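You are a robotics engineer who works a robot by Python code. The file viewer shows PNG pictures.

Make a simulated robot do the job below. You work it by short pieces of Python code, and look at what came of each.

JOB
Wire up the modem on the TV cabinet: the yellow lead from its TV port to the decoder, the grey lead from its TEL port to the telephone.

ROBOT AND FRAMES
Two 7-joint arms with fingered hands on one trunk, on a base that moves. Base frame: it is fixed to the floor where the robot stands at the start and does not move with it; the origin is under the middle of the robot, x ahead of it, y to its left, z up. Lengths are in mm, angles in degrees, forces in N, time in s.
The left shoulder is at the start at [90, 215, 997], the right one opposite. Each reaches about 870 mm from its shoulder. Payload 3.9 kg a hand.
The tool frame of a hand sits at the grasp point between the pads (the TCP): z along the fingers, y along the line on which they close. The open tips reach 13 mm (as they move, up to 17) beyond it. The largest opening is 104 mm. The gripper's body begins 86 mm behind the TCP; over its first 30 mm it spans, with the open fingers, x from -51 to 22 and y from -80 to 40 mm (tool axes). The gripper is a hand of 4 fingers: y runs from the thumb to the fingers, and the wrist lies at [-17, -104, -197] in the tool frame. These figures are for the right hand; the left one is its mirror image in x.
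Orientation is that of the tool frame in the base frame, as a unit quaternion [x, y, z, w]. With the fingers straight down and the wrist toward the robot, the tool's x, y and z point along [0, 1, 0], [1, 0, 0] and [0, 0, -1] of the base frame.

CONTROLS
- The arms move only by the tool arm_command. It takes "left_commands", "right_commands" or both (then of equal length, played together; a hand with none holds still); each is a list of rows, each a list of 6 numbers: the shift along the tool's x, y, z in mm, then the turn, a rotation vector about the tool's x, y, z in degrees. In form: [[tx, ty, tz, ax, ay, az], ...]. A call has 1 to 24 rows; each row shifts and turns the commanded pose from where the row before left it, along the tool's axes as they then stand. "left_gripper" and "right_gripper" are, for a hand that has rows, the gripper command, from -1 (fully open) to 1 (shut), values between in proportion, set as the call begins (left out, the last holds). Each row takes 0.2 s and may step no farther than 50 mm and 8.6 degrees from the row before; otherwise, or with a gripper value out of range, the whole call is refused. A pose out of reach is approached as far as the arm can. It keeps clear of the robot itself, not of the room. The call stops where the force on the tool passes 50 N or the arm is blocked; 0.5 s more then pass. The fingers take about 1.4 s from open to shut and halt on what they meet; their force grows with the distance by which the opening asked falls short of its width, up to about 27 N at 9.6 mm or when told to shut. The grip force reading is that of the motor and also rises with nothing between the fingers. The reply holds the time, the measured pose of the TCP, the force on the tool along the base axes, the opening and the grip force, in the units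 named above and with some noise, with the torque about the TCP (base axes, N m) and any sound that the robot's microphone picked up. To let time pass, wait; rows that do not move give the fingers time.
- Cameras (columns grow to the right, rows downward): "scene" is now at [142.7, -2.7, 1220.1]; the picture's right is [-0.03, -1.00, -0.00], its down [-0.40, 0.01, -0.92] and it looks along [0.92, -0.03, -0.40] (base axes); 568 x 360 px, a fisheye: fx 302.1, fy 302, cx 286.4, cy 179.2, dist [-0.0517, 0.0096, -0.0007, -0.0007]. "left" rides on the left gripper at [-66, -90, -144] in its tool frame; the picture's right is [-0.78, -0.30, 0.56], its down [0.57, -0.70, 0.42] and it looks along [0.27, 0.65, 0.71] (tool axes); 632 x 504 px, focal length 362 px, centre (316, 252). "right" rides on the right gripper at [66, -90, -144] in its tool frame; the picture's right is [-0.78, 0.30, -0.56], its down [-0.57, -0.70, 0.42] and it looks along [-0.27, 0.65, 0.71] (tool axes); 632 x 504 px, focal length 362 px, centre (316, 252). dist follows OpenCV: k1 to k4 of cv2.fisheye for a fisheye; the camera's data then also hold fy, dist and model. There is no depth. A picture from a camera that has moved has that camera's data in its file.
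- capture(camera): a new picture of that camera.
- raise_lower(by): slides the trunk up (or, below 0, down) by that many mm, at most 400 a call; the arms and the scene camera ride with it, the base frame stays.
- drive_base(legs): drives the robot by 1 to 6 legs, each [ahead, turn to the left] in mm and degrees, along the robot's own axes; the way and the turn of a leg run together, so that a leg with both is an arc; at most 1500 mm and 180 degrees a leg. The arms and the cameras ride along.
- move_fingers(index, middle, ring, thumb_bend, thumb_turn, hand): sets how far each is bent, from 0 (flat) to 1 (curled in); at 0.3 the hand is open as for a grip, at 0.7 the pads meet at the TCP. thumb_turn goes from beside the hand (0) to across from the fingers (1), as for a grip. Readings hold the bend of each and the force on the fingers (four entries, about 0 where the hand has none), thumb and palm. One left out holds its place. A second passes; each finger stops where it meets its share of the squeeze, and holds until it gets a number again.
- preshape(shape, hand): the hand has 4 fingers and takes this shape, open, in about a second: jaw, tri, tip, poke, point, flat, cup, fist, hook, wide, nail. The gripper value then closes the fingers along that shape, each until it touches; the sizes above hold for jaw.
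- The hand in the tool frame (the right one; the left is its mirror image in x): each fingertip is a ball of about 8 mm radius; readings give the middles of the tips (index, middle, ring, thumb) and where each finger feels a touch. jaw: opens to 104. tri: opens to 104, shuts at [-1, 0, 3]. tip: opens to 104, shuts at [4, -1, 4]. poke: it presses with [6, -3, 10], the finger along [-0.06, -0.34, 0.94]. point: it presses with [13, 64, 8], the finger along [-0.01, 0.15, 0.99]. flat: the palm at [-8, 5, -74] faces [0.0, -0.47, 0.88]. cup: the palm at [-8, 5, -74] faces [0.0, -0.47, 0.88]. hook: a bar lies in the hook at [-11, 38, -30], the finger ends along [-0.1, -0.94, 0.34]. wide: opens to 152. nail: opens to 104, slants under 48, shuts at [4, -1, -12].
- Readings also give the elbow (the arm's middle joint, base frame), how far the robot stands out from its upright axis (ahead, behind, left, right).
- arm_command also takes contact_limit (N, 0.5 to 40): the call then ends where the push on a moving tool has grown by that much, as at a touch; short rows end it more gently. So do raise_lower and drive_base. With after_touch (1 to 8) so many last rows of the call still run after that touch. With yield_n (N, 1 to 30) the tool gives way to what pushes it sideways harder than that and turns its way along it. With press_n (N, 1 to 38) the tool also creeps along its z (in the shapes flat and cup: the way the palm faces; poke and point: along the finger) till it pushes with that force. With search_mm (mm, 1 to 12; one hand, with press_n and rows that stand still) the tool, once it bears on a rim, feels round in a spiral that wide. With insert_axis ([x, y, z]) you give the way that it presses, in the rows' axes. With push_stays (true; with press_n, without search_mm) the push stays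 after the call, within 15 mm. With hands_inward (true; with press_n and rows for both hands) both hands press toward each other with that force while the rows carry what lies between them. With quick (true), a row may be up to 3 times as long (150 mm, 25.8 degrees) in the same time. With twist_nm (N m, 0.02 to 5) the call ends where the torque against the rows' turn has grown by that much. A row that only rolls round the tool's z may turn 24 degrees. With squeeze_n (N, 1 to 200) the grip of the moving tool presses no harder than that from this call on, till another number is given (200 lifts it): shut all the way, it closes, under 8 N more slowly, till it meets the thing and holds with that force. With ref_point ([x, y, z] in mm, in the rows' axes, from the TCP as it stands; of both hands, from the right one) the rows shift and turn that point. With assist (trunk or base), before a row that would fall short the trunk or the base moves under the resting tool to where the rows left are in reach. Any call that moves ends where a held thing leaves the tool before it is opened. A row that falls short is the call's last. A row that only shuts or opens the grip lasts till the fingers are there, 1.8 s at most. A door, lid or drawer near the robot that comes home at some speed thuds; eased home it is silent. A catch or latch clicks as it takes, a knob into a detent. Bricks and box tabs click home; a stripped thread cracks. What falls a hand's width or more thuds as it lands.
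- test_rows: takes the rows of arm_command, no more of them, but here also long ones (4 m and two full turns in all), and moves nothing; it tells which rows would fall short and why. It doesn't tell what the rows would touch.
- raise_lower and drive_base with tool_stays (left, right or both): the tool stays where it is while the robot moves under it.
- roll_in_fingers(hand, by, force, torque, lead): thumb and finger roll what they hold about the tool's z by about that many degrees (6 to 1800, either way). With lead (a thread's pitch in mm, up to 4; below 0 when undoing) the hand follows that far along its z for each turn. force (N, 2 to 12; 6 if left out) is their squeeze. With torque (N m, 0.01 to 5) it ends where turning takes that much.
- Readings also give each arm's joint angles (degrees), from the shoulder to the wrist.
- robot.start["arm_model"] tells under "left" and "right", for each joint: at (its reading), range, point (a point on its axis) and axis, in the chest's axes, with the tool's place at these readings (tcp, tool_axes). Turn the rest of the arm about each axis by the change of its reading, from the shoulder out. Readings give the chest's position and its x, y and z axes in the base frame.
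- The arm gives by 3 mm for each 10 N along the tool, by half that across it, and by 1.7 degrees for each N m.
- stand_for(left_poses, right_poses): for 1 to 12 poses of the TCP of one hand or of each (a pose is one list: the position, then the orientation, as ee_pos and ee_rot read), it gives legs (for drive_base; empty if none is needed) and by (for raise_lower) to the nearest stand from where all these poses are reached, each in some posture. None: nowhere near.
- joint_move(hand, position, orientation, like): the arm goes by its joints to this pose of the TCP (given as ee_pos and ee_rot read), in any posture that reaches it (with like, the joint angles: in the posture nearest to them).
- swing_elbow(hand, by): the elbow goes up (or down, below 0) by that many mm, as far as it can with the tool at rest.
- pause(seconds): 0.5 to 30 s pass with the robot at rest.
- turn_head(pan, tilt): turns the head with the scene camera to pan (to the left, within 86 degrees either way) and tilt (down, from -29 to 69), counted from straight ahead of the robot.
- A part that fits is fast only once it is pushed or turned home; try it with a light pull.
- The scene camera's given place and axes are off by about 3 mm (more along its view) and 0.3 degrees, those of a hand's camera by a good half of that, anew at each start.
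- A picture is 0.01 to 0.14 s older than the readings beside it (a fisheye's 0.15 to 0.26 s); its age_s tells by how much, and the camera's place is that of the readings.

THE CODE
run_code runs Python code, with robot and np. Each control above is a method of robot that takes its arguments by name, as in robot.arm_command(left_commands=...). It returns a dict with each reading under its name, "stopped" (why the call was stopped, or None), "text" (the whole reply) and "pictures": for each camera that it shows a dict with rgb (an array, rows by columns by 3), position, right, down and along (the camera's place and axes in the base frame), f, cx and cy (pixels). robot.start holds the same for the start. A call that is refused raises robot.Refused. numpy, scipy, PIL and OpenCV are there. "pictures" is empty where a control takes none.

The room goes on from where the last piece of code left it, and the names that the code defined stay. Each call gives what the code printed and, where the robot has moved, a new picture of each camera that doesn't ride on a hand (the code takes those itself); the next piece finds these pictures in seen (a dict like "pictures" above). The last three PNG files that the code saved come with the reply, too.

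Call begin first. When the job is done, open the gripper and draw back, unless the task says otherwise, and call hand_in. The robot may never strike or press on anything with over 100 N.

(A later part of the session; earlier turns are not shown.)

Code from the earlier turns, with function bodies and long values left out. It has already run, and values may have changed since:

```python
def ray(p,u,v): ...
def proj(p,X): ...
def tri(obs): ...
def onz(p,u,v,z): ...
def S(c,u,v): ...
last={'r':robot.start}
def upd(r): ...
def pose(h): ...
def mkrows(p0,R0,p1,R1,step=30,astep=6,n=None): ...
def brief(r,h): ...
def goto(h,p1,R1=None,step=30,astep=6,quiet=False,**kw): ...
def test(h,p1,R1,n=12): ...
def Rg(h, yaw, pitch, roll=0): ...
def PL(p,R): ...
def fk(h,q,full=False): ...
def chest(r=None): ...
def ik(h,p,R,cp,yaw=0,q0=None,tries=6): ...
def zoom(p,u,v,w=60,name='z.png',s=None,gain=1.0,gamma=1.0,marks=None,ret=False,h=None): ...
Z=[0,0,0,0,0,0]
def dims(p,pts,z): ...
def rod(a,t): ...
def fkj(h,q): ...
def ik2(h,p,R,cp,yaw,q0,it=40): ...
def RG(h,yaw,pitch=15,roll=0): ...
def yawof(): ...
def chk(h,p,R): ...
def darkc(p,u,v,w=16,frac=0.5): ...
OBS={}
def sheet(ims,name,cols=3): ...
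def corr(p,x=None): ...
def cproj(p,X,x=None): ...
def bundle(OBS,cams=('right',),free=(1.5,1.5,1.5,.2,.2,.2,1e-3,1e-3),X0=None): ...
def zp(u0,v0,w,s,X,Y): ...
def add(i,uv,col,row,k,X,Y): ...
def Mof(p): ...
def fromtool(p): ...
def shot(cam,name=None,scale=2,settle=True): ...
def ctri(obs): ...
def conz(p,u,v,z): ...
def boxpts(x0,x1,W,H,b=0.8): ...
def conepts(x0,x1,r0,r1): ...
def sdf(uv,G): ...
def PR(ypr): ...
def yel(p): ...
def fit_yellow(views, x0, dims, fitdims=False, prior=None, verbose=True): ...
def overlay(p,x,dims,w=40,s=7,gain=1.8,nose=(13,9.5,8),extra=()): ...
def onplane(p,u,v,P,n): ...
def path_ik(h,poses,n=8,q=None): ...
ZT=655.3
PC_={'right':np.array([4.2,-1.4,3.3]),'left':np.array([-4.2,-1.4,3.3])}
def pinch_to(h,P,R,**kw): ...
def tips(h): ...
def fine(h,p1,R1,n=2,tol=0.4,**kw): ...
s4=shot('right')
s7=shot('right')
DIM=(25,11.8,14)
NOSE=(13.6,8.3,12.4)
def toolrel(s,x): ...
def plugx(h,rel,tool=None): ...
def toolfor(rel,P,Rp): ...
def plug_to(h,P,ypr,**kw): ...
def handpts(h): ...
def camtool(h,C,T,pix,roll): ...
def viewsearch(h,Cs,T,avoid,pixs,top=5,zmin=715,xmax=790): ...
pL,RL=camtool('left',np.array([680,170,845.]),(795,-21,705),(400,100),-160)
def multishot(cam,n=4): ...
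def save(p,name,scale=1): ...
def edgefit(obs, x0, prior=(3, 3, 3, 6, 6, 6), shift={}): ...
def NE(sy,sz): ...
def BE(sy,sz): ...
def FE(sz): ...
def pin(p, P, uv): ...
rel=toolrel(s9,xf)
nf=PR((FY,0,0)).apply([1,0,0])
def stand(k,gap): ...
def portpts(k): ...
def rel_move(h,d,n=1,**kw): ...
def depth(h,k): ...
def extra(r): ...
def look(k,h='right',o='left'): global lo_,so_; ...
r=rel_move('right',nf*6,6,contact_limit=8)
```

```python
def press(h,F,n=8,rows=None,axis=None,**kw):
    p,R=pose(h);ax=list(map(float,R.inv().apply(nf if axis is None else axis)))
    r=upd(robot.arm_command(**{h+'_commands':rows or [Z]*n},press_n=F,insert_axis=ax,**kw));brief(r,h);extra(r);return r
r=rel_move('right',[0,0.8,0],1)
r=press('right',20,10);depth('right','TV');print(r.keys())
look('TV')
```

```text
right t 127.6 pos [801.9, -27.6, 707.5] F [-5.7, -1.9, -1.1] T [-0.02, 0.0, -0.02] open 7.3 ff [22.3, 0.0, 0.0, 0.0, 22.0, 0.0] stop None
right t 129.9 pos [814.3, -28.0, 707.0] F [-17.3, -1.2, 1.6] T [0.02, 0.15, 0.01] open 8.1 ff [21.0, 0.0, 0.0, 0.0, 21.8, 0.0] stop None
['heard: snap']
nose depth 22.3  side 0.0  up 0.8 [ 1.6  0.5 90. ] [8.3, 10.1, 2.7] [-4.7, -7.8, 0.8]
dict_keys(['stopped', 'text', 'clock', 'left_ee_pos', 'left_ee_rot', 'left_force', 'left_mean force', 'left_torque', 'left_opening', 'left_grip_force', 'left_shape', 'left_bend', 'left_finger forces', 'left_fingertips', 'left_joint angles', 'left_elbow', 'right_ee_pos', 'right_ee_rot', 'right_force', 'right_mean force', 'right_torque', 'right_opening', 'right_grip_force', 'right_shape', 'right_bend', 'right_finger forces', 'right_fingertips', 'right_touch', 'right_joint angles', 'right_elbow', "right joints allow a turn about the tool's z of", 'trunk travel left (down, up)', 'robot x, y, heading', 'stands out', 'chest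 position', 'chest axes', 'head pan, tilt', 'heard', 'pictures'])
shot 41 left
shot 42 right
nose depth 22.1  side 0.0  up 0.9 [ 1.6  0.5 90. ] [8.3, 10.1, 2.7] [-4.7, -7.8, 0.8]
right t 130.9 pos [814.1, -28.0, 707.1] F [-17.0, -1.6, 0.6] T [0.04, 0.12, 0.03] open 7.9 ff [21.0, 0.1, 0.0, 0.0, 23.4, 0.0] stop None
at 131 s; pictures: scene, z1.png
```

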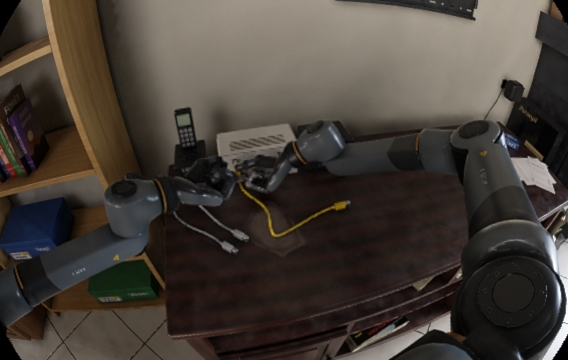

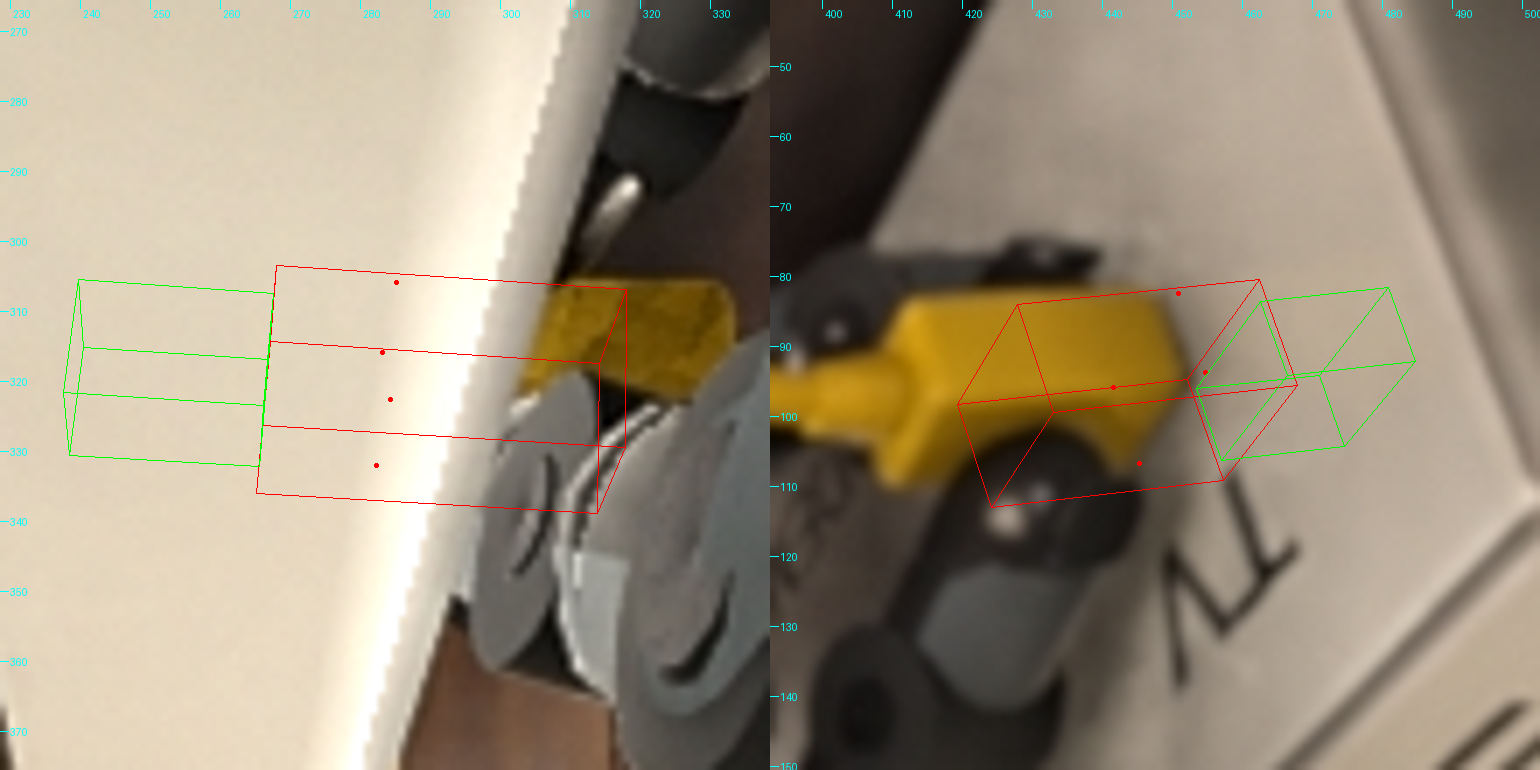

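```python
def fx(h): 
    r=upd(robot.pause(seconds=0.5));return np.array(r.get(h+'_mean force',r[h+'_force']))
def pulltest(h,k,lim=3.5):
    for i in range(12):
        F=fx(h)@nf;print('F',round(F,1),end=' ');depth(h,k)
        if F>lim: break
        r=rel_move(h,-nf*(3 if F<-6 else 1.5),1);extra(r)
    return F
pulltest('right','TV')
look('TV')
```

```text
F -17.5 nose depth 22.0  side -0.0  up 1.0 [ 1.5  0.4 90. ] [8.3, 10.1, 2.7] [-3.8, -8.8, 1.5]
right t 131.9 pos [814.1, -28.2, 706.6] F [-11.1, -2.6, -0.8] T [0.02, 0.17, 0.02] open 6.0 ff [20.1, 0.0, 0.1, 0.0, 19.9, 0.0] stop None
[]
F -10.9 nose depth 22.2  side -0.3  up 0.3 [ 1.3  0.6 89.9] [8.5, 10.2, 4.0] [-6.3, -9.6, 1.3]
right t 132.9 pos [813.1, -29.6, 707.4] F [-6.7, -1.7, 0.8] T [0.03, 0.14, -0.01] open 5.9 ff [19.4, 0.0, 0.0, 0.0, 20.0, 0.1] stop None
[]
F -6.6 nose depth 20.9  side -1.5  up 1.4 [ 1.2  0.3 89.9] [7.7, 10.4, 3.3] [-5.3, -9.9, 0.8]
right t 133.8 pos [812.5, -28.8, 707.7] F [-3.3, -1.6, -0.4] T [-0.04, 0.11, -0.01] open 6.6 ff [21.6, 0.0, 0.0, 0.1, 21.0, 0.0] stop None
[]
F -2.1 nose depth 20.5  side -1.1  up 1.6 [ 0.9  0.2 89.7] [7.7, 10.4, 3.3] [-5.3, -9.9, 0.8]
right t 134.9 pos [812.0, -28.8, 707.9] F [1.4, -1.1, -1.6] T [-0.01, 0.1, -0.01] open 6.6 ff [22.3, 0.0, 0.0, 0.0, 20.4, 0.0] stop None
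[]
F 0.6 nose depth 20.1  side -1.1  up 1.8 [ 1.   0.2 89.9] [7.7, 10.4, 3.3] [-3.4, -9.1, 1.2]
right t 135.8 pos [812.0, -28.1, 707.0] F [4.1, -0.4, -2.7] T [-0.03, 0.08, -0.04] open 6.6 ff [23.2, 0.0, 0.1, 0.0, 20.3, 0.0] stop None
[]
F 3.8 nose depth 20.0  side -0.3  up 1.0 [ 0.9  0.3 89.9] [7.7, 10.4, 3.3] [-3.4, -9.1, 1.2]
shot 43 left
shot 44 right
nose depth 20.0  side -0.3  up 1.0 [ 0.9  0.3 89.9] [7.7, 10.4, 3.3] [-3.4, -9.1, 1.2]
right t 137.3 pos [811.9, -28.0, 707.1] F [3.6, -0.5, -3.3] T [0.0, 0.09, -0.03] open 6.6 ff [23.2, 0.0, 0.0, 0.0, 20.4, 0.0] stop None
at 137 s; pictures: scene, z1.png
```

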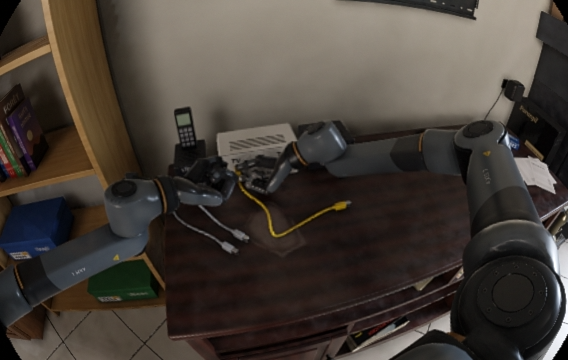

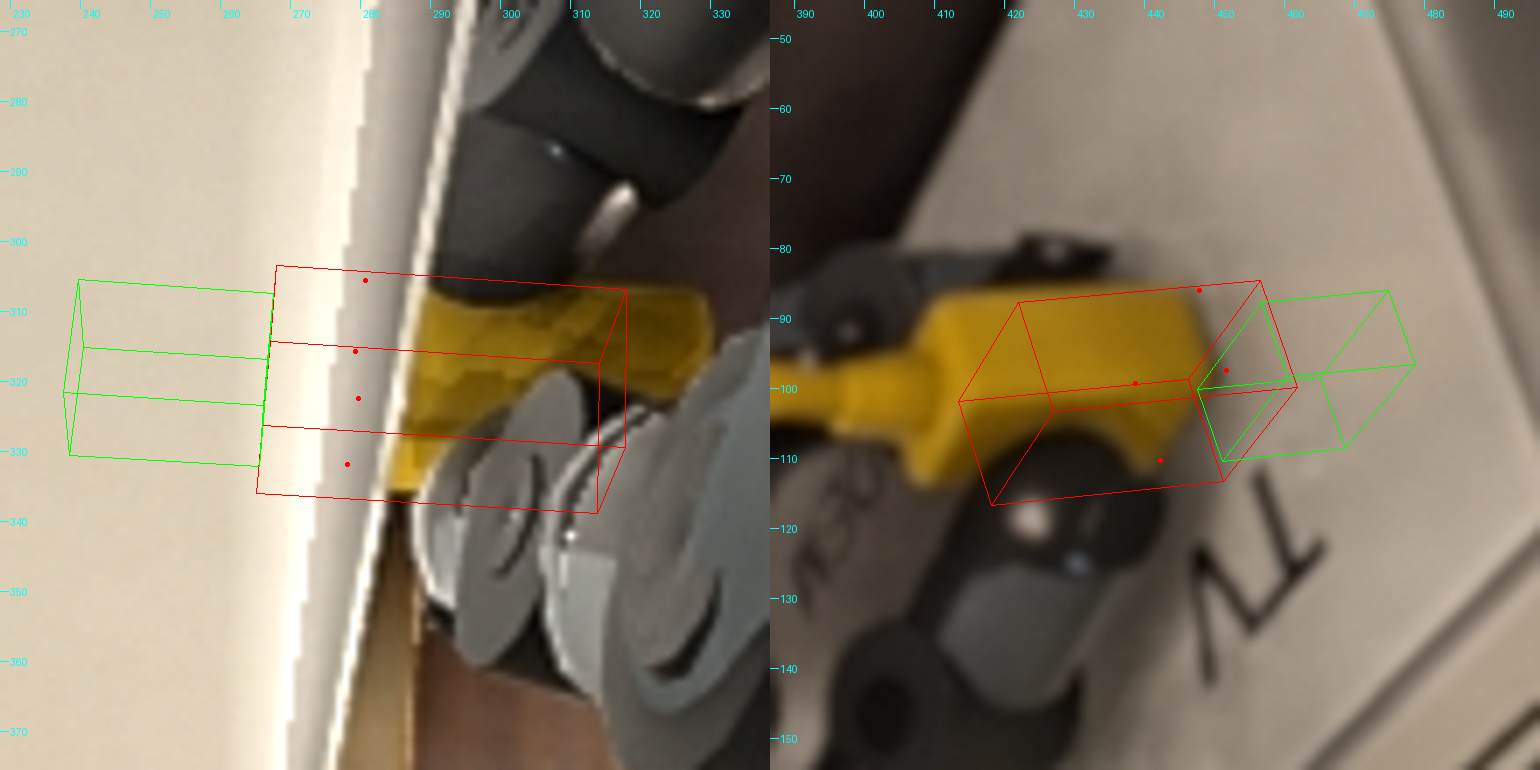

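```python
r=rel_move('right',nf*1.5,1)
r=upd(robot.arm_command(right_commands=[Z]*6,right_gripper=0.35));brief(r,'right');extra(r)
r=rel_move('right',[-14,-32,0],4,contact_limit=5);extra(r)
la=multishot('left',2);save(la,'v1.png',1.5)
r=rel_move('right',[-10,-10,80],6,contact_limit=5);extra(r)
sc=shot('scene');zoom(sc,290,200,110,s=5,h=80,gain=1.4,name='z2.png')
```

```text
right t 137.6 pos [812.1, -28.0, 707.1] F [2.7, -1.1, -2.8] T [0.0, 0.11, -0.03] open 6.6 ff [23.0, 0.0, 0.1, 0.0, 20.7, 0.1] stop None
right t 140.2 pos [808.7, -27.0, 708.2] F [-4.2, -0.7, -0.1] T [-0.01, -0.07, 0.02] open 33.6 ff [0.1, 0.0, 0.0, 0.0, 4.7, 0.0] stop None
[]
right t 142.0 pos [798.3, -58.9, 709.6] F [0.5, -0.6, -0.1] T [-0.03, -0.04, 0.0] open 34.1 ff [0.0, 0.1, 0.0, 0.1, 0.0, 0.1] stop None
[]
shot 45 left
right t 146.1 pos [788.5, -71.3, 788.2] F [-0.1, 0.0, -1.0] T [-0.02, -0.01, 0.02] open 33.9 ff [0.1, 0.0, 0.0, 0.0, 0.1, 0.0] stop None
[]
shot 46 scene
at 146 s; pictures: scene, v1.png, z2.png
```

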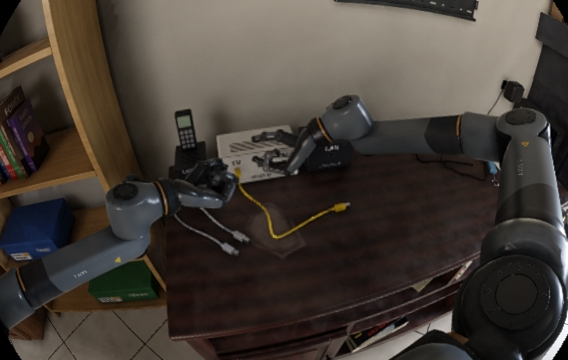

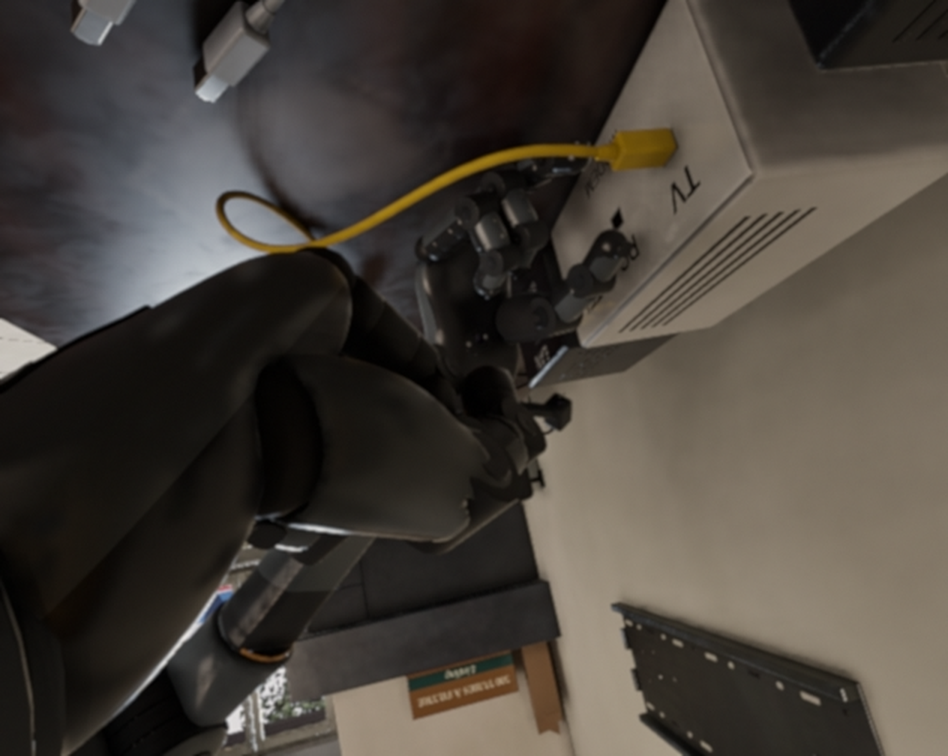

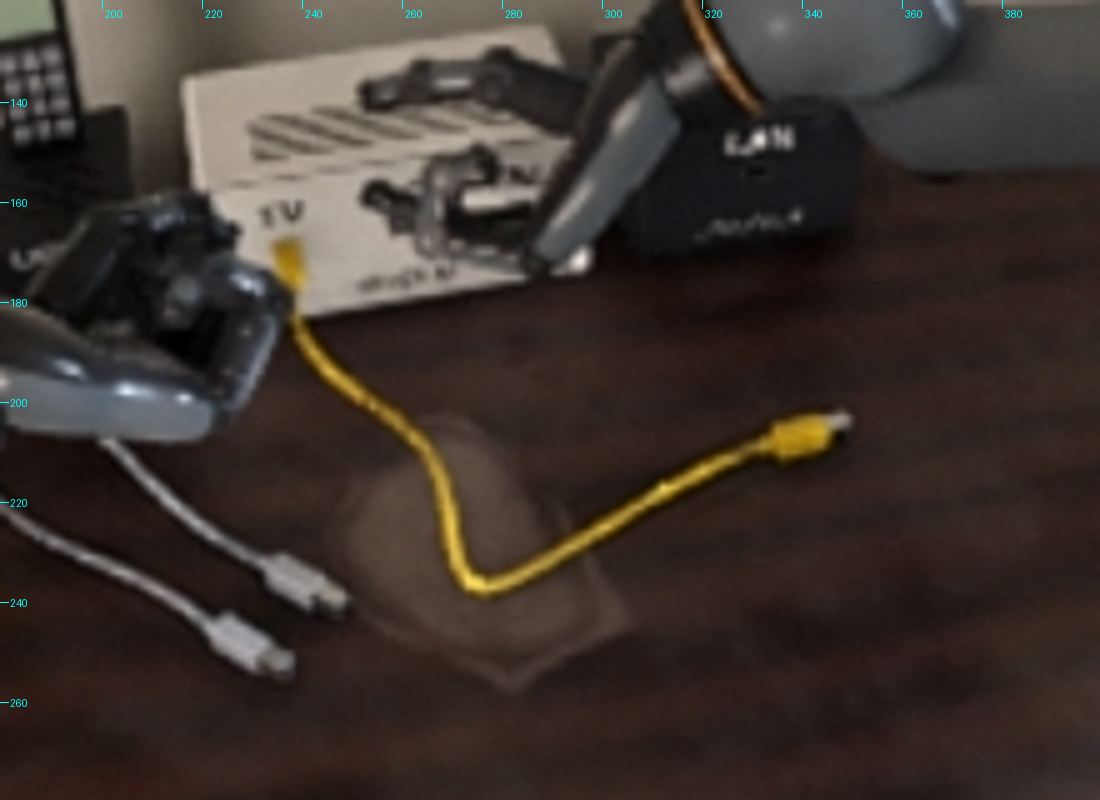

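```python
g=onz(sc,340,207,662);print(g)
goto('right',(730,-150,810),RG('right',1,25,70))
goto('right',(680,-230,770),RG('right',0,15,0))
t1=shot('right','v0.png',1.5)
print(chk('right',(630,-250,740),RG('right',50,15)))
goto('right',(630,-250,750),RG('right',50,15))
t2=shot('right','v1.png',1.5)
```

```text
[ 694.73 -246.68  662.  ]
right t 147.4 pos [728.4, -148.9, 810.5] F [-0.4, 0.3, -0.1] T [-0.02, 0.0, 0.03] open 33.9 ff [0.0, 0.1, 0.1, 0.1, 0.0, 0.1] stop None
  err [-1.6  1.1  0.5] 0.51 q [81.7, 99.6, -99.7, 101.0, -42.1, 47.4, -54.5]
   ["right joints allow a turn about the tool's z of: [260.0, -60.0]"]
right t 150.2 pos [679.9, -229.5, 769.6] F [0.4, 0.8, 0.4] T [0.01, 0.01, 0.01] open 33.9 ff [0.1, 0.0, 0.0, 0.1, 0.0, 0.1] stop None
  err [-0.1  0.5 -0.4] 0.45 q [101.4, 78.9, -108.0, 102.7, -98.0, 95.8, -17.7]
   ["right joints allow a turn about the tool's z of: [210.0, -120.0]"]
shot 47 right
(np.float64(0.0), array([  74.1 ,  107.5 ,  -83.78,  129.76, -119.89,   71.67,  -58.81]), 14)
right t 153.0 pos [630.7, -250.3, 750.0] F [-1.2, -0.8, 0.2] T [-0.02, 0.0, -0.03] open 33.9 ff [0.1, 0.0, 0.1, 0.0, 0.0, 0.0] stop None
  err [ 0.7 -0.3  0. ] 0.32 q [100.3, 108.1, -110.0, 129.5, -119.6, 71.6, -59.9]
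   ["right joints allow a turn about the tool's z of: [310.0, -60.0]"]
shot 48 right
at 153 s; pictures: scene, v0.png, v1.png
```

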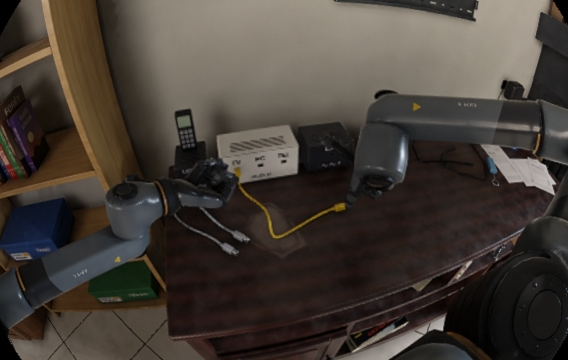

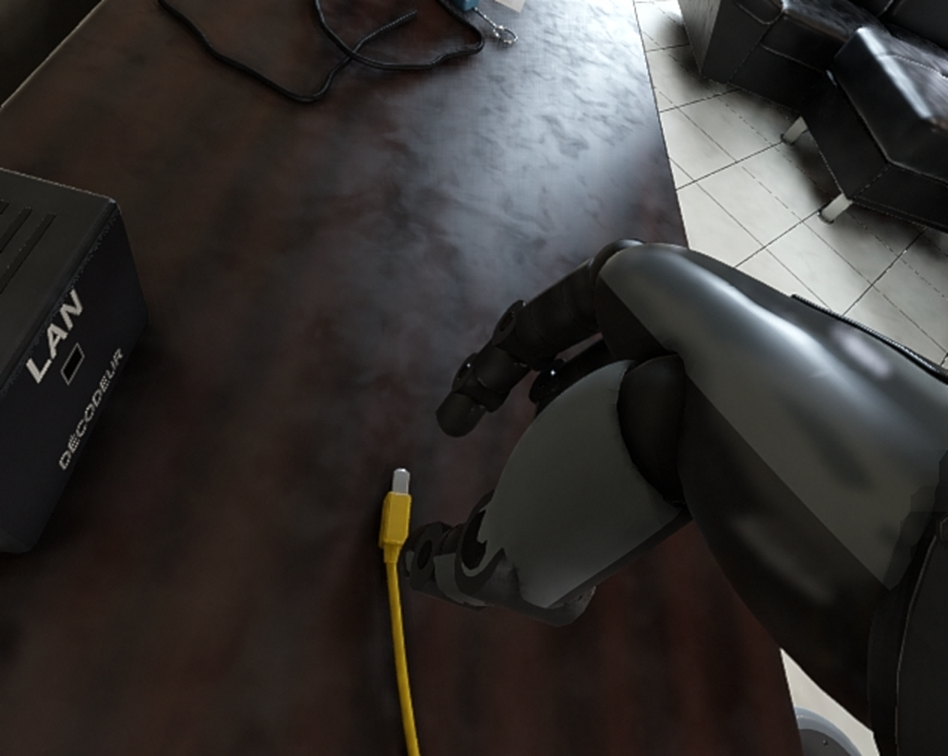

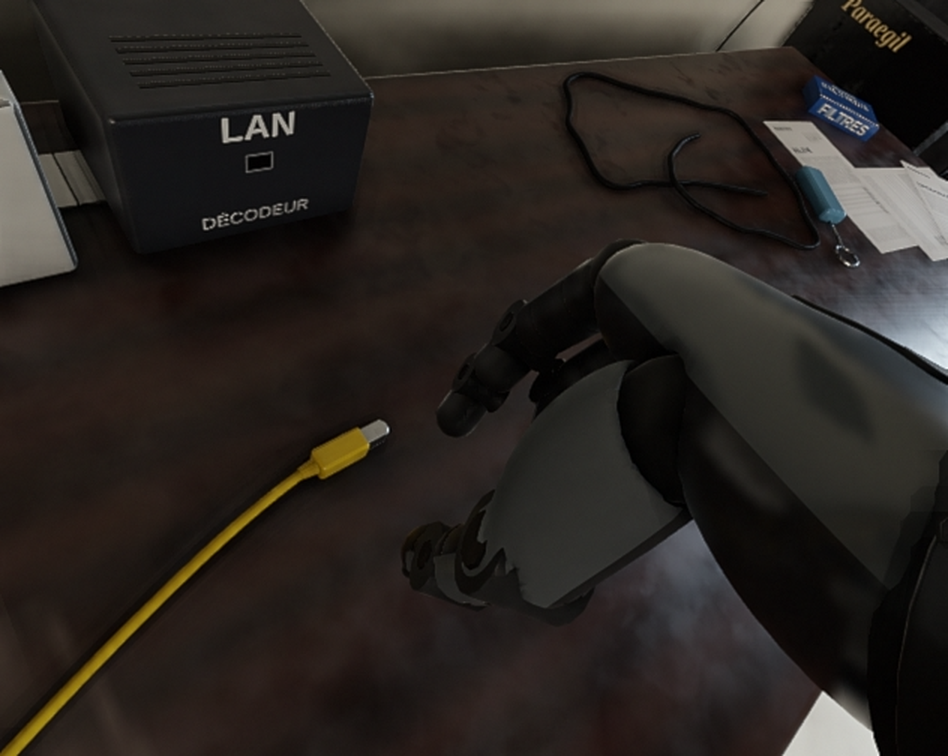

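```python
c0=ctri([(t1,264,346),(t2,227,303)]);print(c0)
for roll in (0,90):
    x=fit_yellow([t1,t2],np.r_[c0[0],-75,0,roll],DIM,prior=(9,9,9,20,.3,1))
    if roll==0: y2=x
sheet([overlay(p_,y2,DIM,w=40,s=8,gain=2,nose=NOSE) for p_ in (t1,t2)]+[zoom(t1,48,243,20,s=16,gain=2.2,ret=True),zoom(t2,173,108,20,s=16,gain=2.2,ret=True)],'z1.png',2)
for yaw in (y2[3],-60,-45):
  for th in (25,10):
    print(yaw,th,chk('right',y2[:3],RG('right',yaw,th)))
```

```text
(array([ 683.39, -246.59,  663.77]), array([0.88, 0.88]))
fit [ 684.24 -245.71  664.59  -87.53   -0.02    0.07] cost 14.5
fit [ 684.29 -246.18  663.96  -88.05    0.     89.53] cost 59.9
-87.52693563111474 25 (np.float64(0.0), array([  81.33,   57.2 , -108.95,   58.1 ,  -63.49,   99.36,   42.21]), 16)
-87.52693563111474 10 (np.float64(0.0), array([  77.97,   63.29, -104.8 ,   59.22,  -56.75,   97.16,   31.37]), 18)
-60 25 (np.float64(0.0), array([  85.59,   59.8 , -110.23,   71.65,  -77.6 ,   96.25,   28.38]), 19)
-60 10 (np.float64(0.0), array([  83.01,   62.63, -108.27,   66.61,  -68.69,   97.12,   13.97]), 18)
-45 25 (np.float64(0.0), array([  86.99,   62.46, -109.92,   79.96,  -86.17,   94.05,   21.32]), 21)
-45 10 (np.float64(0.0), array([  85.06,   63.65, -108.89,   72.5 ,  -76.19,   95.8 ,    5.41]), 19)
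at 153 s; pictures: z1.png
```

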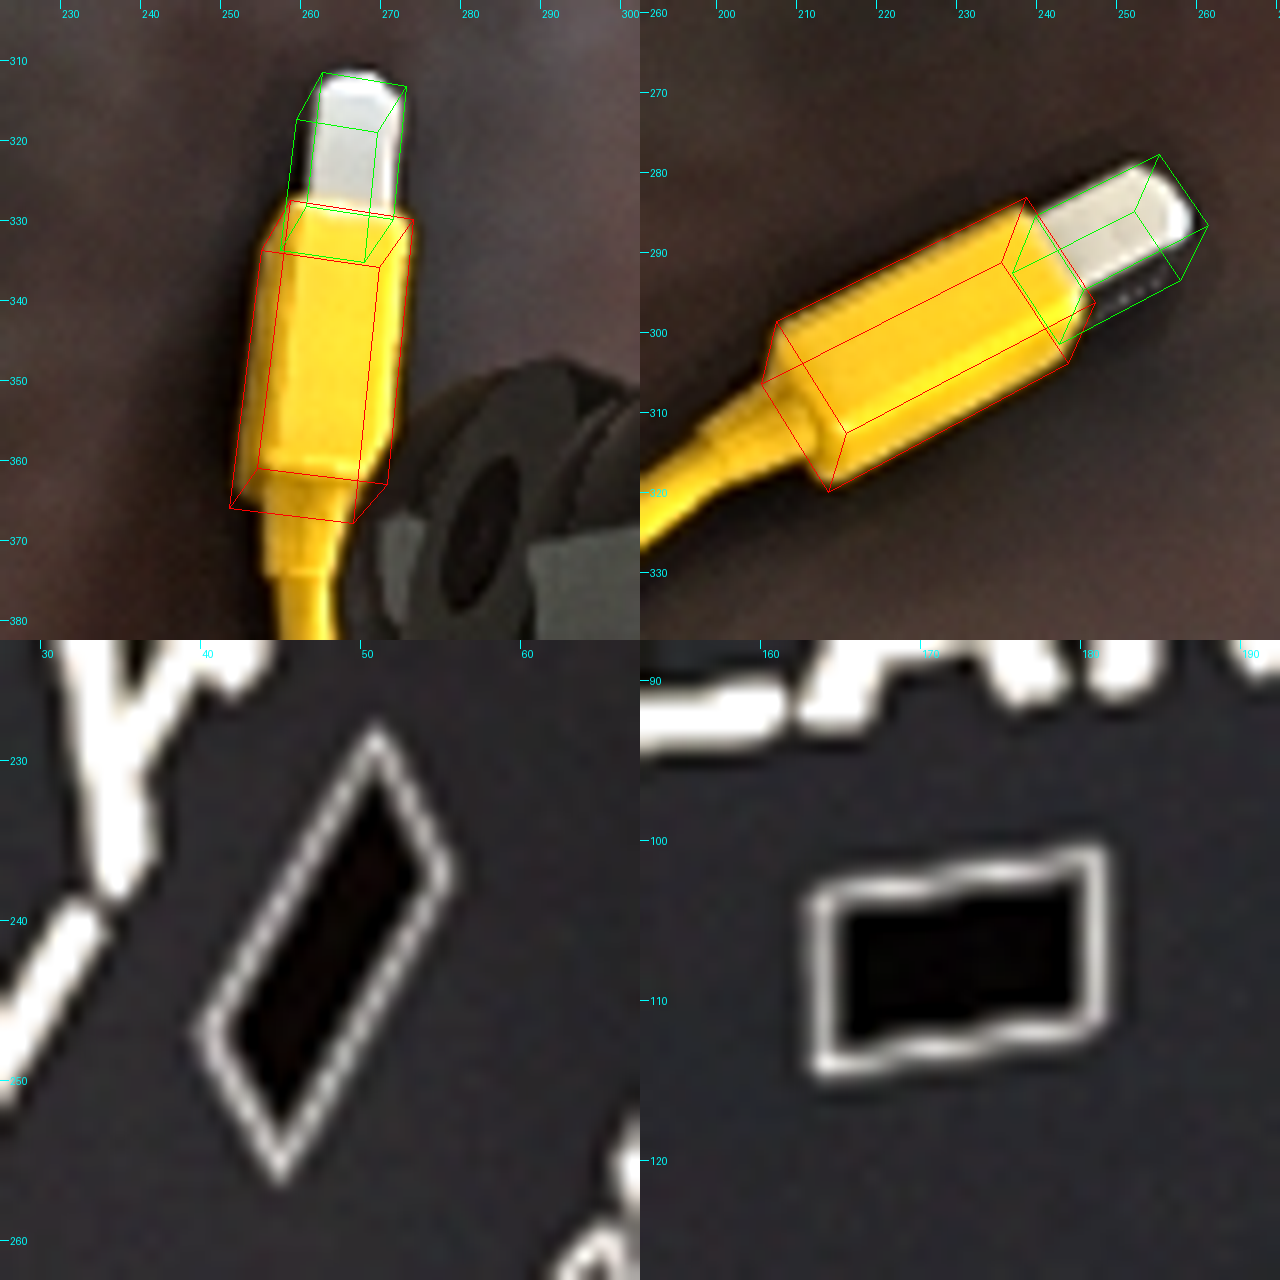

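```python
OBS[47,'LAN']=np.array([48,242.3]);OBS[48,'LAN']=np.array([172.5,107.6])
goto('left',(640,80,880),RL)
y2=fit_yellow([t1,t2],np.r_[y2[:2],ZT+7,y2[3],0,0],DIM,prior=(9,9,.03,20,.03,.03))
def grasp_pose(h,x,back=3.0,th=25,z=680):
    s=1 if h=='right' else -1
    G=x[:3]+PR((x[3],0,0)).apply([-back,0,0]);R=RG(h,x[3]-s*3,th,-3*s)
    return np.array([G[0],G[1],z])-R.apply(PC_[h]),R
pg,Rgp=grasp_pose('right',y2,z=760)
path_ik('right',[((670,-250,770),RG('right',-10,20)),(pg,Rgp),(pg-[0,0,95],Rgp)])
goto('right',(670,-250,770),RG('right',-10,20),right_gripper=0.5)
print(test('right',pg,Rgp))
```

```text
left t 154.9 pos [638.2, 79.6, 879.5] F [-0.6, -0.6, 0.2] T [-0.01, -0.03, 0.01] open 0.0 ff [0.0, 0.0, 0.0, 0.0, 0.0, 0.0] stop None
  err [-1.8 -0.4 -0.5] 0.06 q [52.7, 70.0, -69.7, 118.0, -19.6, 13.4, -69.9]
   ["left joints allow a turn about the tool's z of: [200.0, -280.0]"]
fit [ 684.45 -246.37  662.31  -87.92   -0.      0.  ] cost 28.7
[ 670 -250  770] err 0.0 margin 16 [  96.   82. -102.  105. -100.   99.   -8.] elbow [ 441. -393. 1080.] wrist [ 633. -137.  959.]
[ 684.26 -237.97  761.13] err 0.0 margin 7 [  94.   60. -116.   60.  -55.  108.   44.] elbow [ 508. -309. 1050.] wrist [ 800. -167.  938.]
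[ 684.26 -237.97  666.13] err 0.0 margin 8 [  81.   54. -112.   53.  -59.  102.   42.] elbow [ 519. -297.  991.] wrist [ 800. -167.  843.]
right t 157.4 pos [669.2, -248.5, 770.4] F [0.3, 0.6, 0.1] T [0.0, 0.01, 0.03] open 23.8 ff [0.0, 0.0, 0.0, 0.1, 0.0, 0.0] stop None
  err [-0.8  1.5  0.4] 0.29 q [101.3, 81.2, -108.9, 104.5, -97.9, 97.2, -7.3]
   ["right joints allow a turn about the tool's z of: [200.0, -140.0]"]
every row is in reach
right fingertips at the last pose, as now bent (base frame): [[663.0, -244.0, 760.0], [694.0, -212.0, 798.0], [702.0, -193.0, 798.0], [706.0, -247.0, 760.0]]
at 157 s; pictures: scene
```

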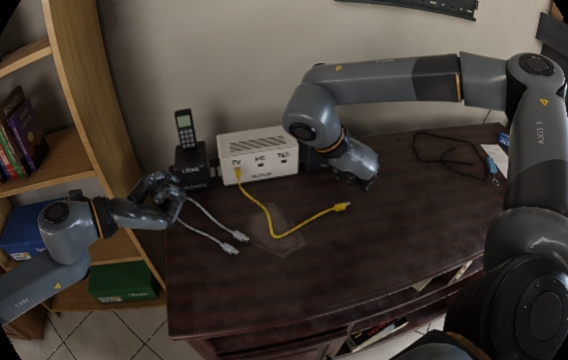

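```python
goto('right',pg-[0,0,20],Rgp)
pg,Rgp=grasp_pose('right',y2,z=684)
goto('right',pg,Rgp,step=10,contact_limit=5)
t3=shot('right')
y2b=fit_yellow([t3],y2,DIM,prior=(3,3,.03,5,.03,.03))
print(tips('right')[[0,3]])
overlay(t3,y2,DIM,w=60,s=8,gain=2.2,nose=NOSE,extra=list(tips('right'))).save('z1.png')
```

```text
right t 160.7 pos [685.0, -240.4, 739.6] F [0.3, 0.7, 0.5] T [-0.01, -0.01, -0.03] open 23.8 ff [0.0, 0.0, 0.0, 0.0, 0.1, 0.0] stop None
  err [ 0.74 -2.43 -1.53] 0.42 q [85.6, 60.0, -105.3, 58.0, -61.7, 109.7, 44.6]
   ["right joints allow a turn about the tool's z of: [120.0, -230.0]"]
right t 163.2 pos [684.5, -238.0, 685.7] F [-0.6, -0.1, -0.3] T [0.02, 0.01, -0.01] open 23.8 ff [0.0, 0.0, 0.0, 0.1, 0.1, 0.1] stop None
  err [ 0.24 -0.03  0.57] 0.32 q [80.5, 55.7, -105.8, 54.3, -62.6, 105.0, 43.9]
   ["right joints allow a turn about the tool's z of: [110.0, -230.0]"]
shot 49 right
fit [ 684.61 -249.16  662.31  -84.59   -0.     -0.  ] cost 121.9
[[ 662.68 -241.71  684.68]
 [ 705.46 -244.51  685.15]]
at 164 s; pictures: scene, z1.png
```

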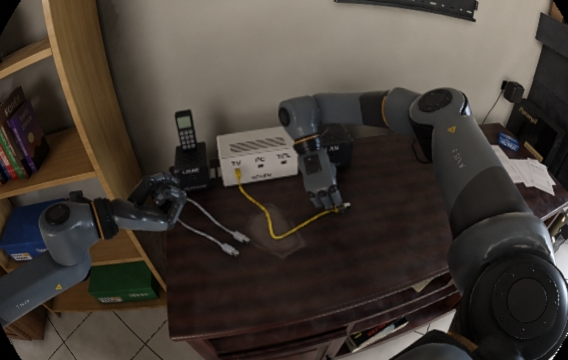

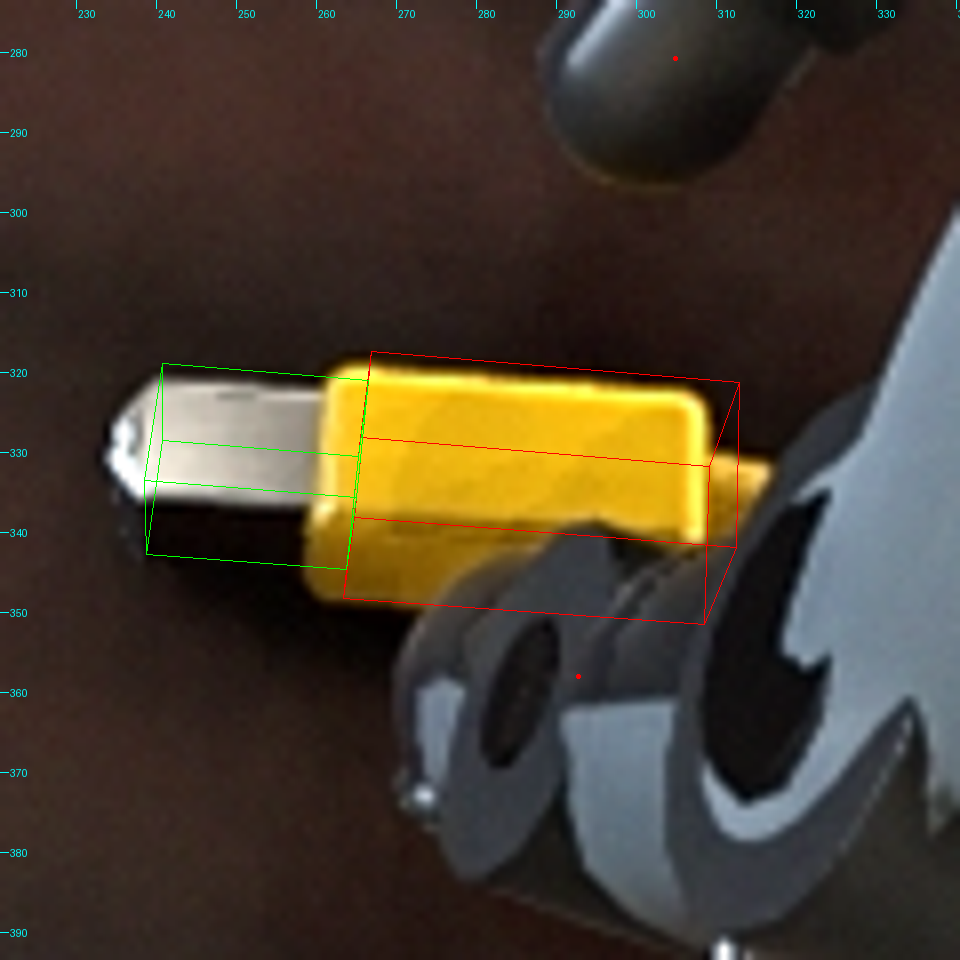

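```python
y2=np.array([685.0,-248.9,ZT+7,-87.6,0,0])
pg,Rgp=grasp_pose('right',y2,z=673)
goto('right',pg,Rgp,step=4,contact_limit=3)
p,_=pose('right')
r=goto('right',[pg[0],pg[1],p[2]-12],step=1.5,contact_limit=2.0);print(r.get('right_touch'),r['right_finger forces']);print(tips('right')[[0,3]])
t4=shot('right')
sheet([zoom(s,285,315,55,s=6,gain=2.2,ret=True) for s in (s4,t4)],'z1.png',2)
```

```text
right t 165.0 pos [684.9, -240.1, 674.4] F [-0.2, -0.5, 0.9] T [0.01, 0.03, 0.01] open 23.8 ff [0.1, 0.1, 0.0, 0.0, 0.0, 0.0] stop None
  err [0.14 0.4  0.27] 0.42 q [79.4, 55.3, -105.8, 53.5, -62.9, 103.9, 42.7]
   ["right joints allow a turn about the tool's z of: [110.0, -230.0]"]
right t 167.0 pos [685.2, -240.8, 667.4] F [-0.2, 0.1, 0.7] T [0.06, -0.01, 0.01] open 23.8 ff [0.0, 0.0, 0.0, 0.0, 0.6, 0.0] stop stopped in row 7 (right hand): the force on the tool changed by as much as was asked; the commanded pose now lies on the row's line, as far along as the tool got
  err [ 0.44 -0.3   5.  ] 0.25 q [78.8, 54.5, -105.9, 52.6, -63.0, 103.5, 42.5]
   ["right joints allow a turn about the tool's z of: [110.0, -230.0]", "stopped in row 7 (right hand): the force on the tool changed by as much as was asked; the commanded pose now lies on the row's line, as far along as the tool got"]
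[None, None, None, [-6.2, -23.9, 11.5]] [0.0, 0.0, 0.0, 0.0, 0.6, 0.0]
[[ 663.42 -244.98  665.99]
 [ 705.16 -246.79  666.34]]
shot 50 right
at 167 s; pictures: scene, z1.png
```

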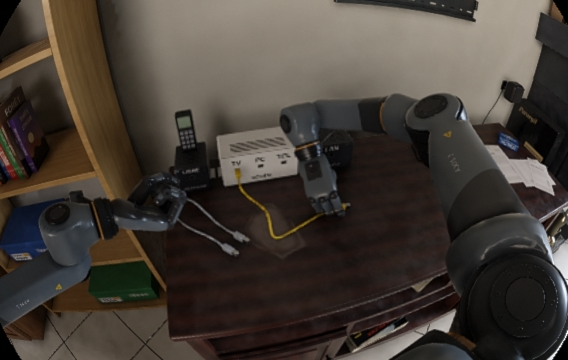

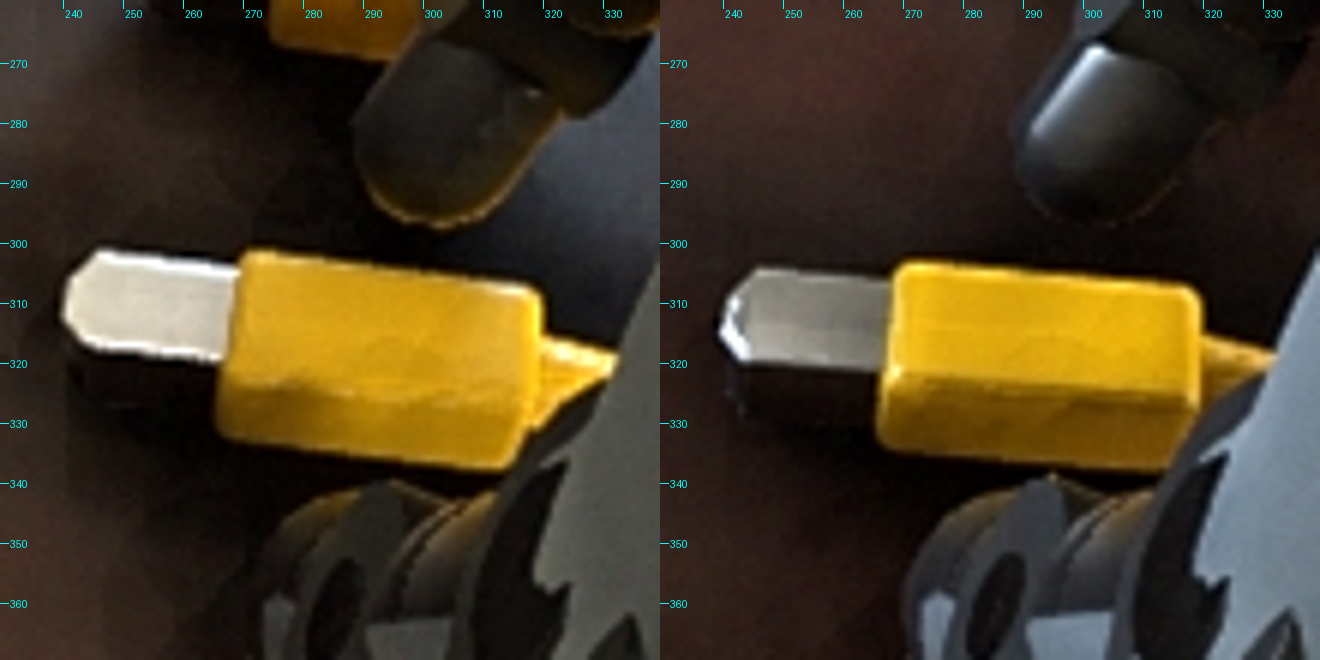

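```python
def pinch_lift(h):
    r=upd(robot.arm_command(**{h+'_commands':[Z]*8,h+'_gripper':1},squeeze_n=12));brief(r,h)
    r=upd(robot.arm_command(**{h+'_commands':[Z]*6,h+'_gripper':1},squeeze_n=22));brief(r,h);print(r.get(h+'_touch'),r[h+'_fingertips'])
    a_=shot(h)
    r=rel_move(h,[0,0,25],4);extra(r)
    return a_,shot(h)
t5,t6=pinch_lift('right')
sheet([zoom(s,285,315,55,s=5,gain=2.2,ret=True) for s in (s7,t5,t6)],'z1.png')
```

```text
right t 170.0 pos [684.7, -240.3, 667.9] F [0.8, -0.7, 2.5] T [0.0, -0.11, -0.02] open 5.5 ff [10.7, 0.1, 0.0, 0.0, 13.4, 0.0] stop None
right t 171.3 pos [684.7, -240.4, 668.0] F [0.4, -0.7, 2.4] T [-0.03, -0.03, -0.01] open 4.5 ff [21.1, 0.0, 0.0, 0.0, 24.0, 0.1] stop None
[[4.7, 5.0, 4.2], None, None, [-0.1, -8.2, 4.0]] [[7.3, 8.6, 3.5], [-10.8, -2.9, -57.3], [-29.7, -5.0, -63.7], [-1.9, -12.1, 2.8]]
shot 51 right
right t 173.0 pos [685.4, -241.7, 693.1] F [-0.4, -1.3, -0.3] T [0.04, 0.03, -0.04] open 4.7 ff [11.6, 0.0, 0.0, 0.0, 11.6, 0.0] stop None
[]
shot 52 right
at 173 s; pictures: scene, z1.png
```

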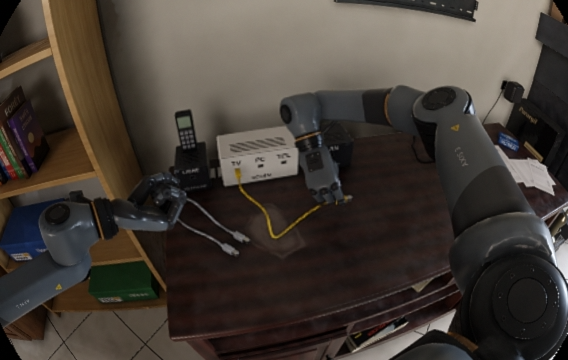

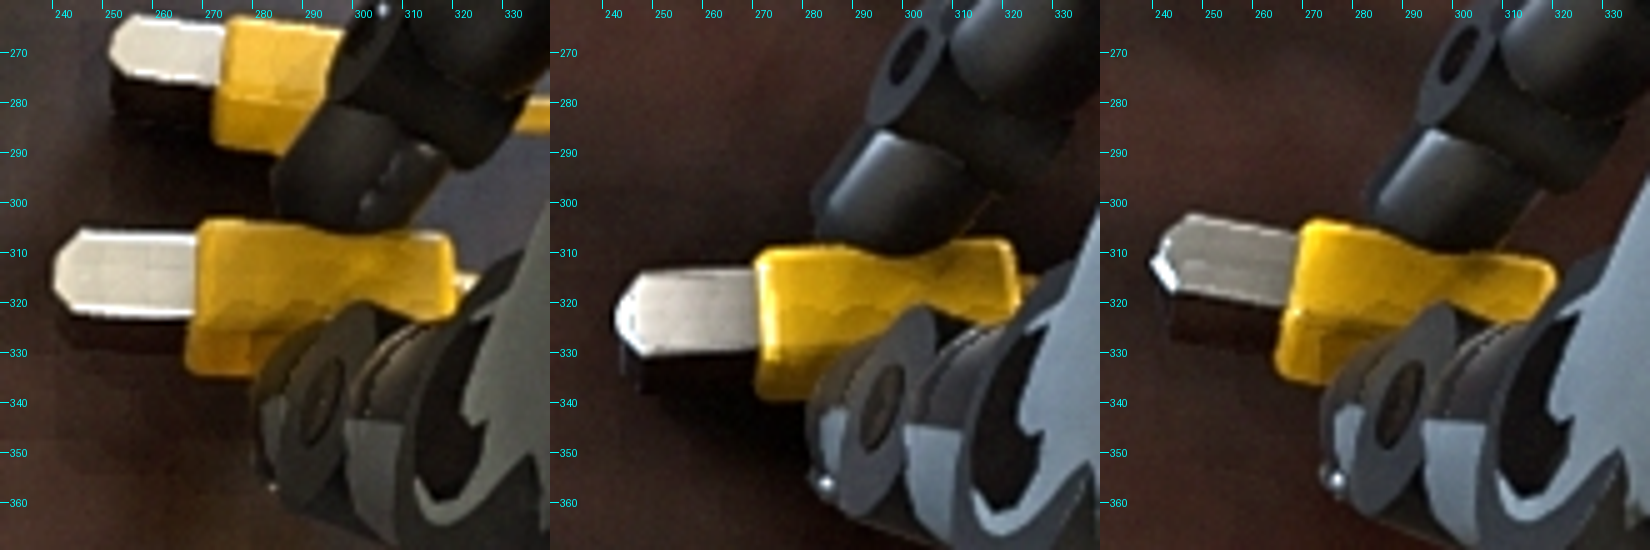

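```python
rel1=rel
x=plugx('right',rel);x[3]-=6;rel=toolrel(t6,x)
print(x)
for P,ypr in [((690,-250,715),(-60,0,10)),((705,-260,725),(-30,0,35)),((725,-268,725),(-10,0,65)),((745,-272,715),(1,0,90))]:
    t=test('right',*toolfor(rel,P,PR(ypr)))
    if 'every row is in reach' not in t: print(t);break
    r=plug_to('right',P,ypr,step=12,astep=5)
    if r['stopped']: break
t7=shot('right','v0.png',1.5)
overlay(t7,plugx('right',rel),DIM,w=50,s=9,gain=2.2,nose=NOSE).save('z1.png')
av=[(np.array([x,y-250,z]),30) for x in (720,760,800) for y,z in ((-25,705),(-70,720),(-120,750))]
o=viewsearch('left',[(660,-80,830),(690,-70,845),(620,-100,810),(640,-40,830)],(795,-271,707),av,[(480,150),(400,90),(330,90)],top=8,zmin=750)
```

```text
[ 686.21 -250.66  687.37  -92.66    1.35   -3.97]
right t 175.5 pos [682.5, -243.3, 720.4] F [0.3, 0.7, -0.2] T [-0.01, 0.03, 0.02] open 5.1 ff [11.4, 0.1, 0.0, 0.0, 11.4, 0.1] stop None
  err [-1.02  0.22  0.51] 0.27 q [89.7, 71.9, -104.9, 87.2, -83.1, 93.0, 34.3]
   ["right joints allow a turn about the tool's z of: [130.0, -200.0]"]
right t 177.5 pos [694.9, -258.4, 727.9] F [0.0, 0.3, 0.2] T [-0.01, 0.01, 0.0] open 3.1 ff [10.0, 0.1, 0.0, 0.1, 10.0, 0.1] stop None
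  err [-0.33  0.83 -0.53] 0.38 q [86.4, 98.6, -101.8, 108.8, -92.7, 62.7, 6.7]
   ["right joints allow a turn about the tool's z of: [240.0, -80.0]"]
right t 179.7 pos [715.8, -272.8, 725.5] F [0.1, -0.3, -0.3] T [-0.02, -0.01, -0.02] open 3.4 ff [15.1, 0.0, 0.1, 0.1, 15.0, 0.0] stop None
  err [ 0.45 -1.05 -0.37] 0.17 q [71.2, 107.5, -106.8, 101.6, -37.2, 33.6, -66.8]
   ["right joints allow a turn about the tool's z of: [280.0, -40.0]"]
right t 181.4 pos [736.0, -276.0, 713.5] F [-0.8, 0.5, -0.6] T [0.0, 0.04, 0.01] open 3.6 ff [13.6, 0.1, 0.1, 0.0, 13.5, 0.1] stop None
  err [-0.24  1.38 -0.02] 0.23 q [58.4, 94.1, -107.1, 83.6, 9.6, 54.6, -112.2]
   ["right joints allow a turn about the tool's z of: [70.0, -30.0]"]
shot 53 right
40 (640, -40, 830) (480, 150) -180 [ 678. -218.  842.] [ 73.  17. -85.  87. -15.  -9. -50.] 76 elbow [428. 285. 907.] wrist [553. -36. 878.]
39 (640, -40, 830) (480, 150) 160 [ 708. -207.  859.] [ 72.  16. -81.  86.  -7. -12. -40.] 88 elbow [429. 280. 905.] wrist [569. -37. 899.]
38 (640, -40, 830) (480, 150) 140 [ 739. -189.  865.] [ 71.  15. -77.  84.   2. -15. -31.] 102 elbow [428. 276. 901.] wrist [588. -32. 914.]
37 (640, -40, 830) (480, 150) 120 [ 767. -167.  859.] [ 70.  14. -73.  82.  10. -18. -22.] 115 elbow [427. 273. 896.] wrist [610. -22. 923.]
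34 (640, -40, 830) (400, 90) -160 [ 678. -217.  850.] [ 57.  11. -75.  82. -35.  -9. -68.] 81 elbow [394. 270. 831.] wrist [542. -41. 843.]
34 (690, -70, 845) (480, 150) -180 [ 709. -251.  835.] [ 86.  11. -93.  72.  -4.   5. -46.] 51 elbow [446. 238. 962.] wrist [607. -63. 899.]
34 (640, -40, 830) (400, 90) 140 [ 772. -161.  864.] [ 69.  11. -74.  81.  -5. -29. -29.] 112 elbow [424. 258. 885.] wrist [586. -48. 912.]
33 (640, -40, 830) (400, 90) -180 [ 710. -204.  866.] [ 61.  10. -75.  83. -26. -17. -53.] 93 elbow [407. 264. 850.] wrist [549. -49. 869.]
at 182 s; pictures: scene, v0.png, z1.png
```

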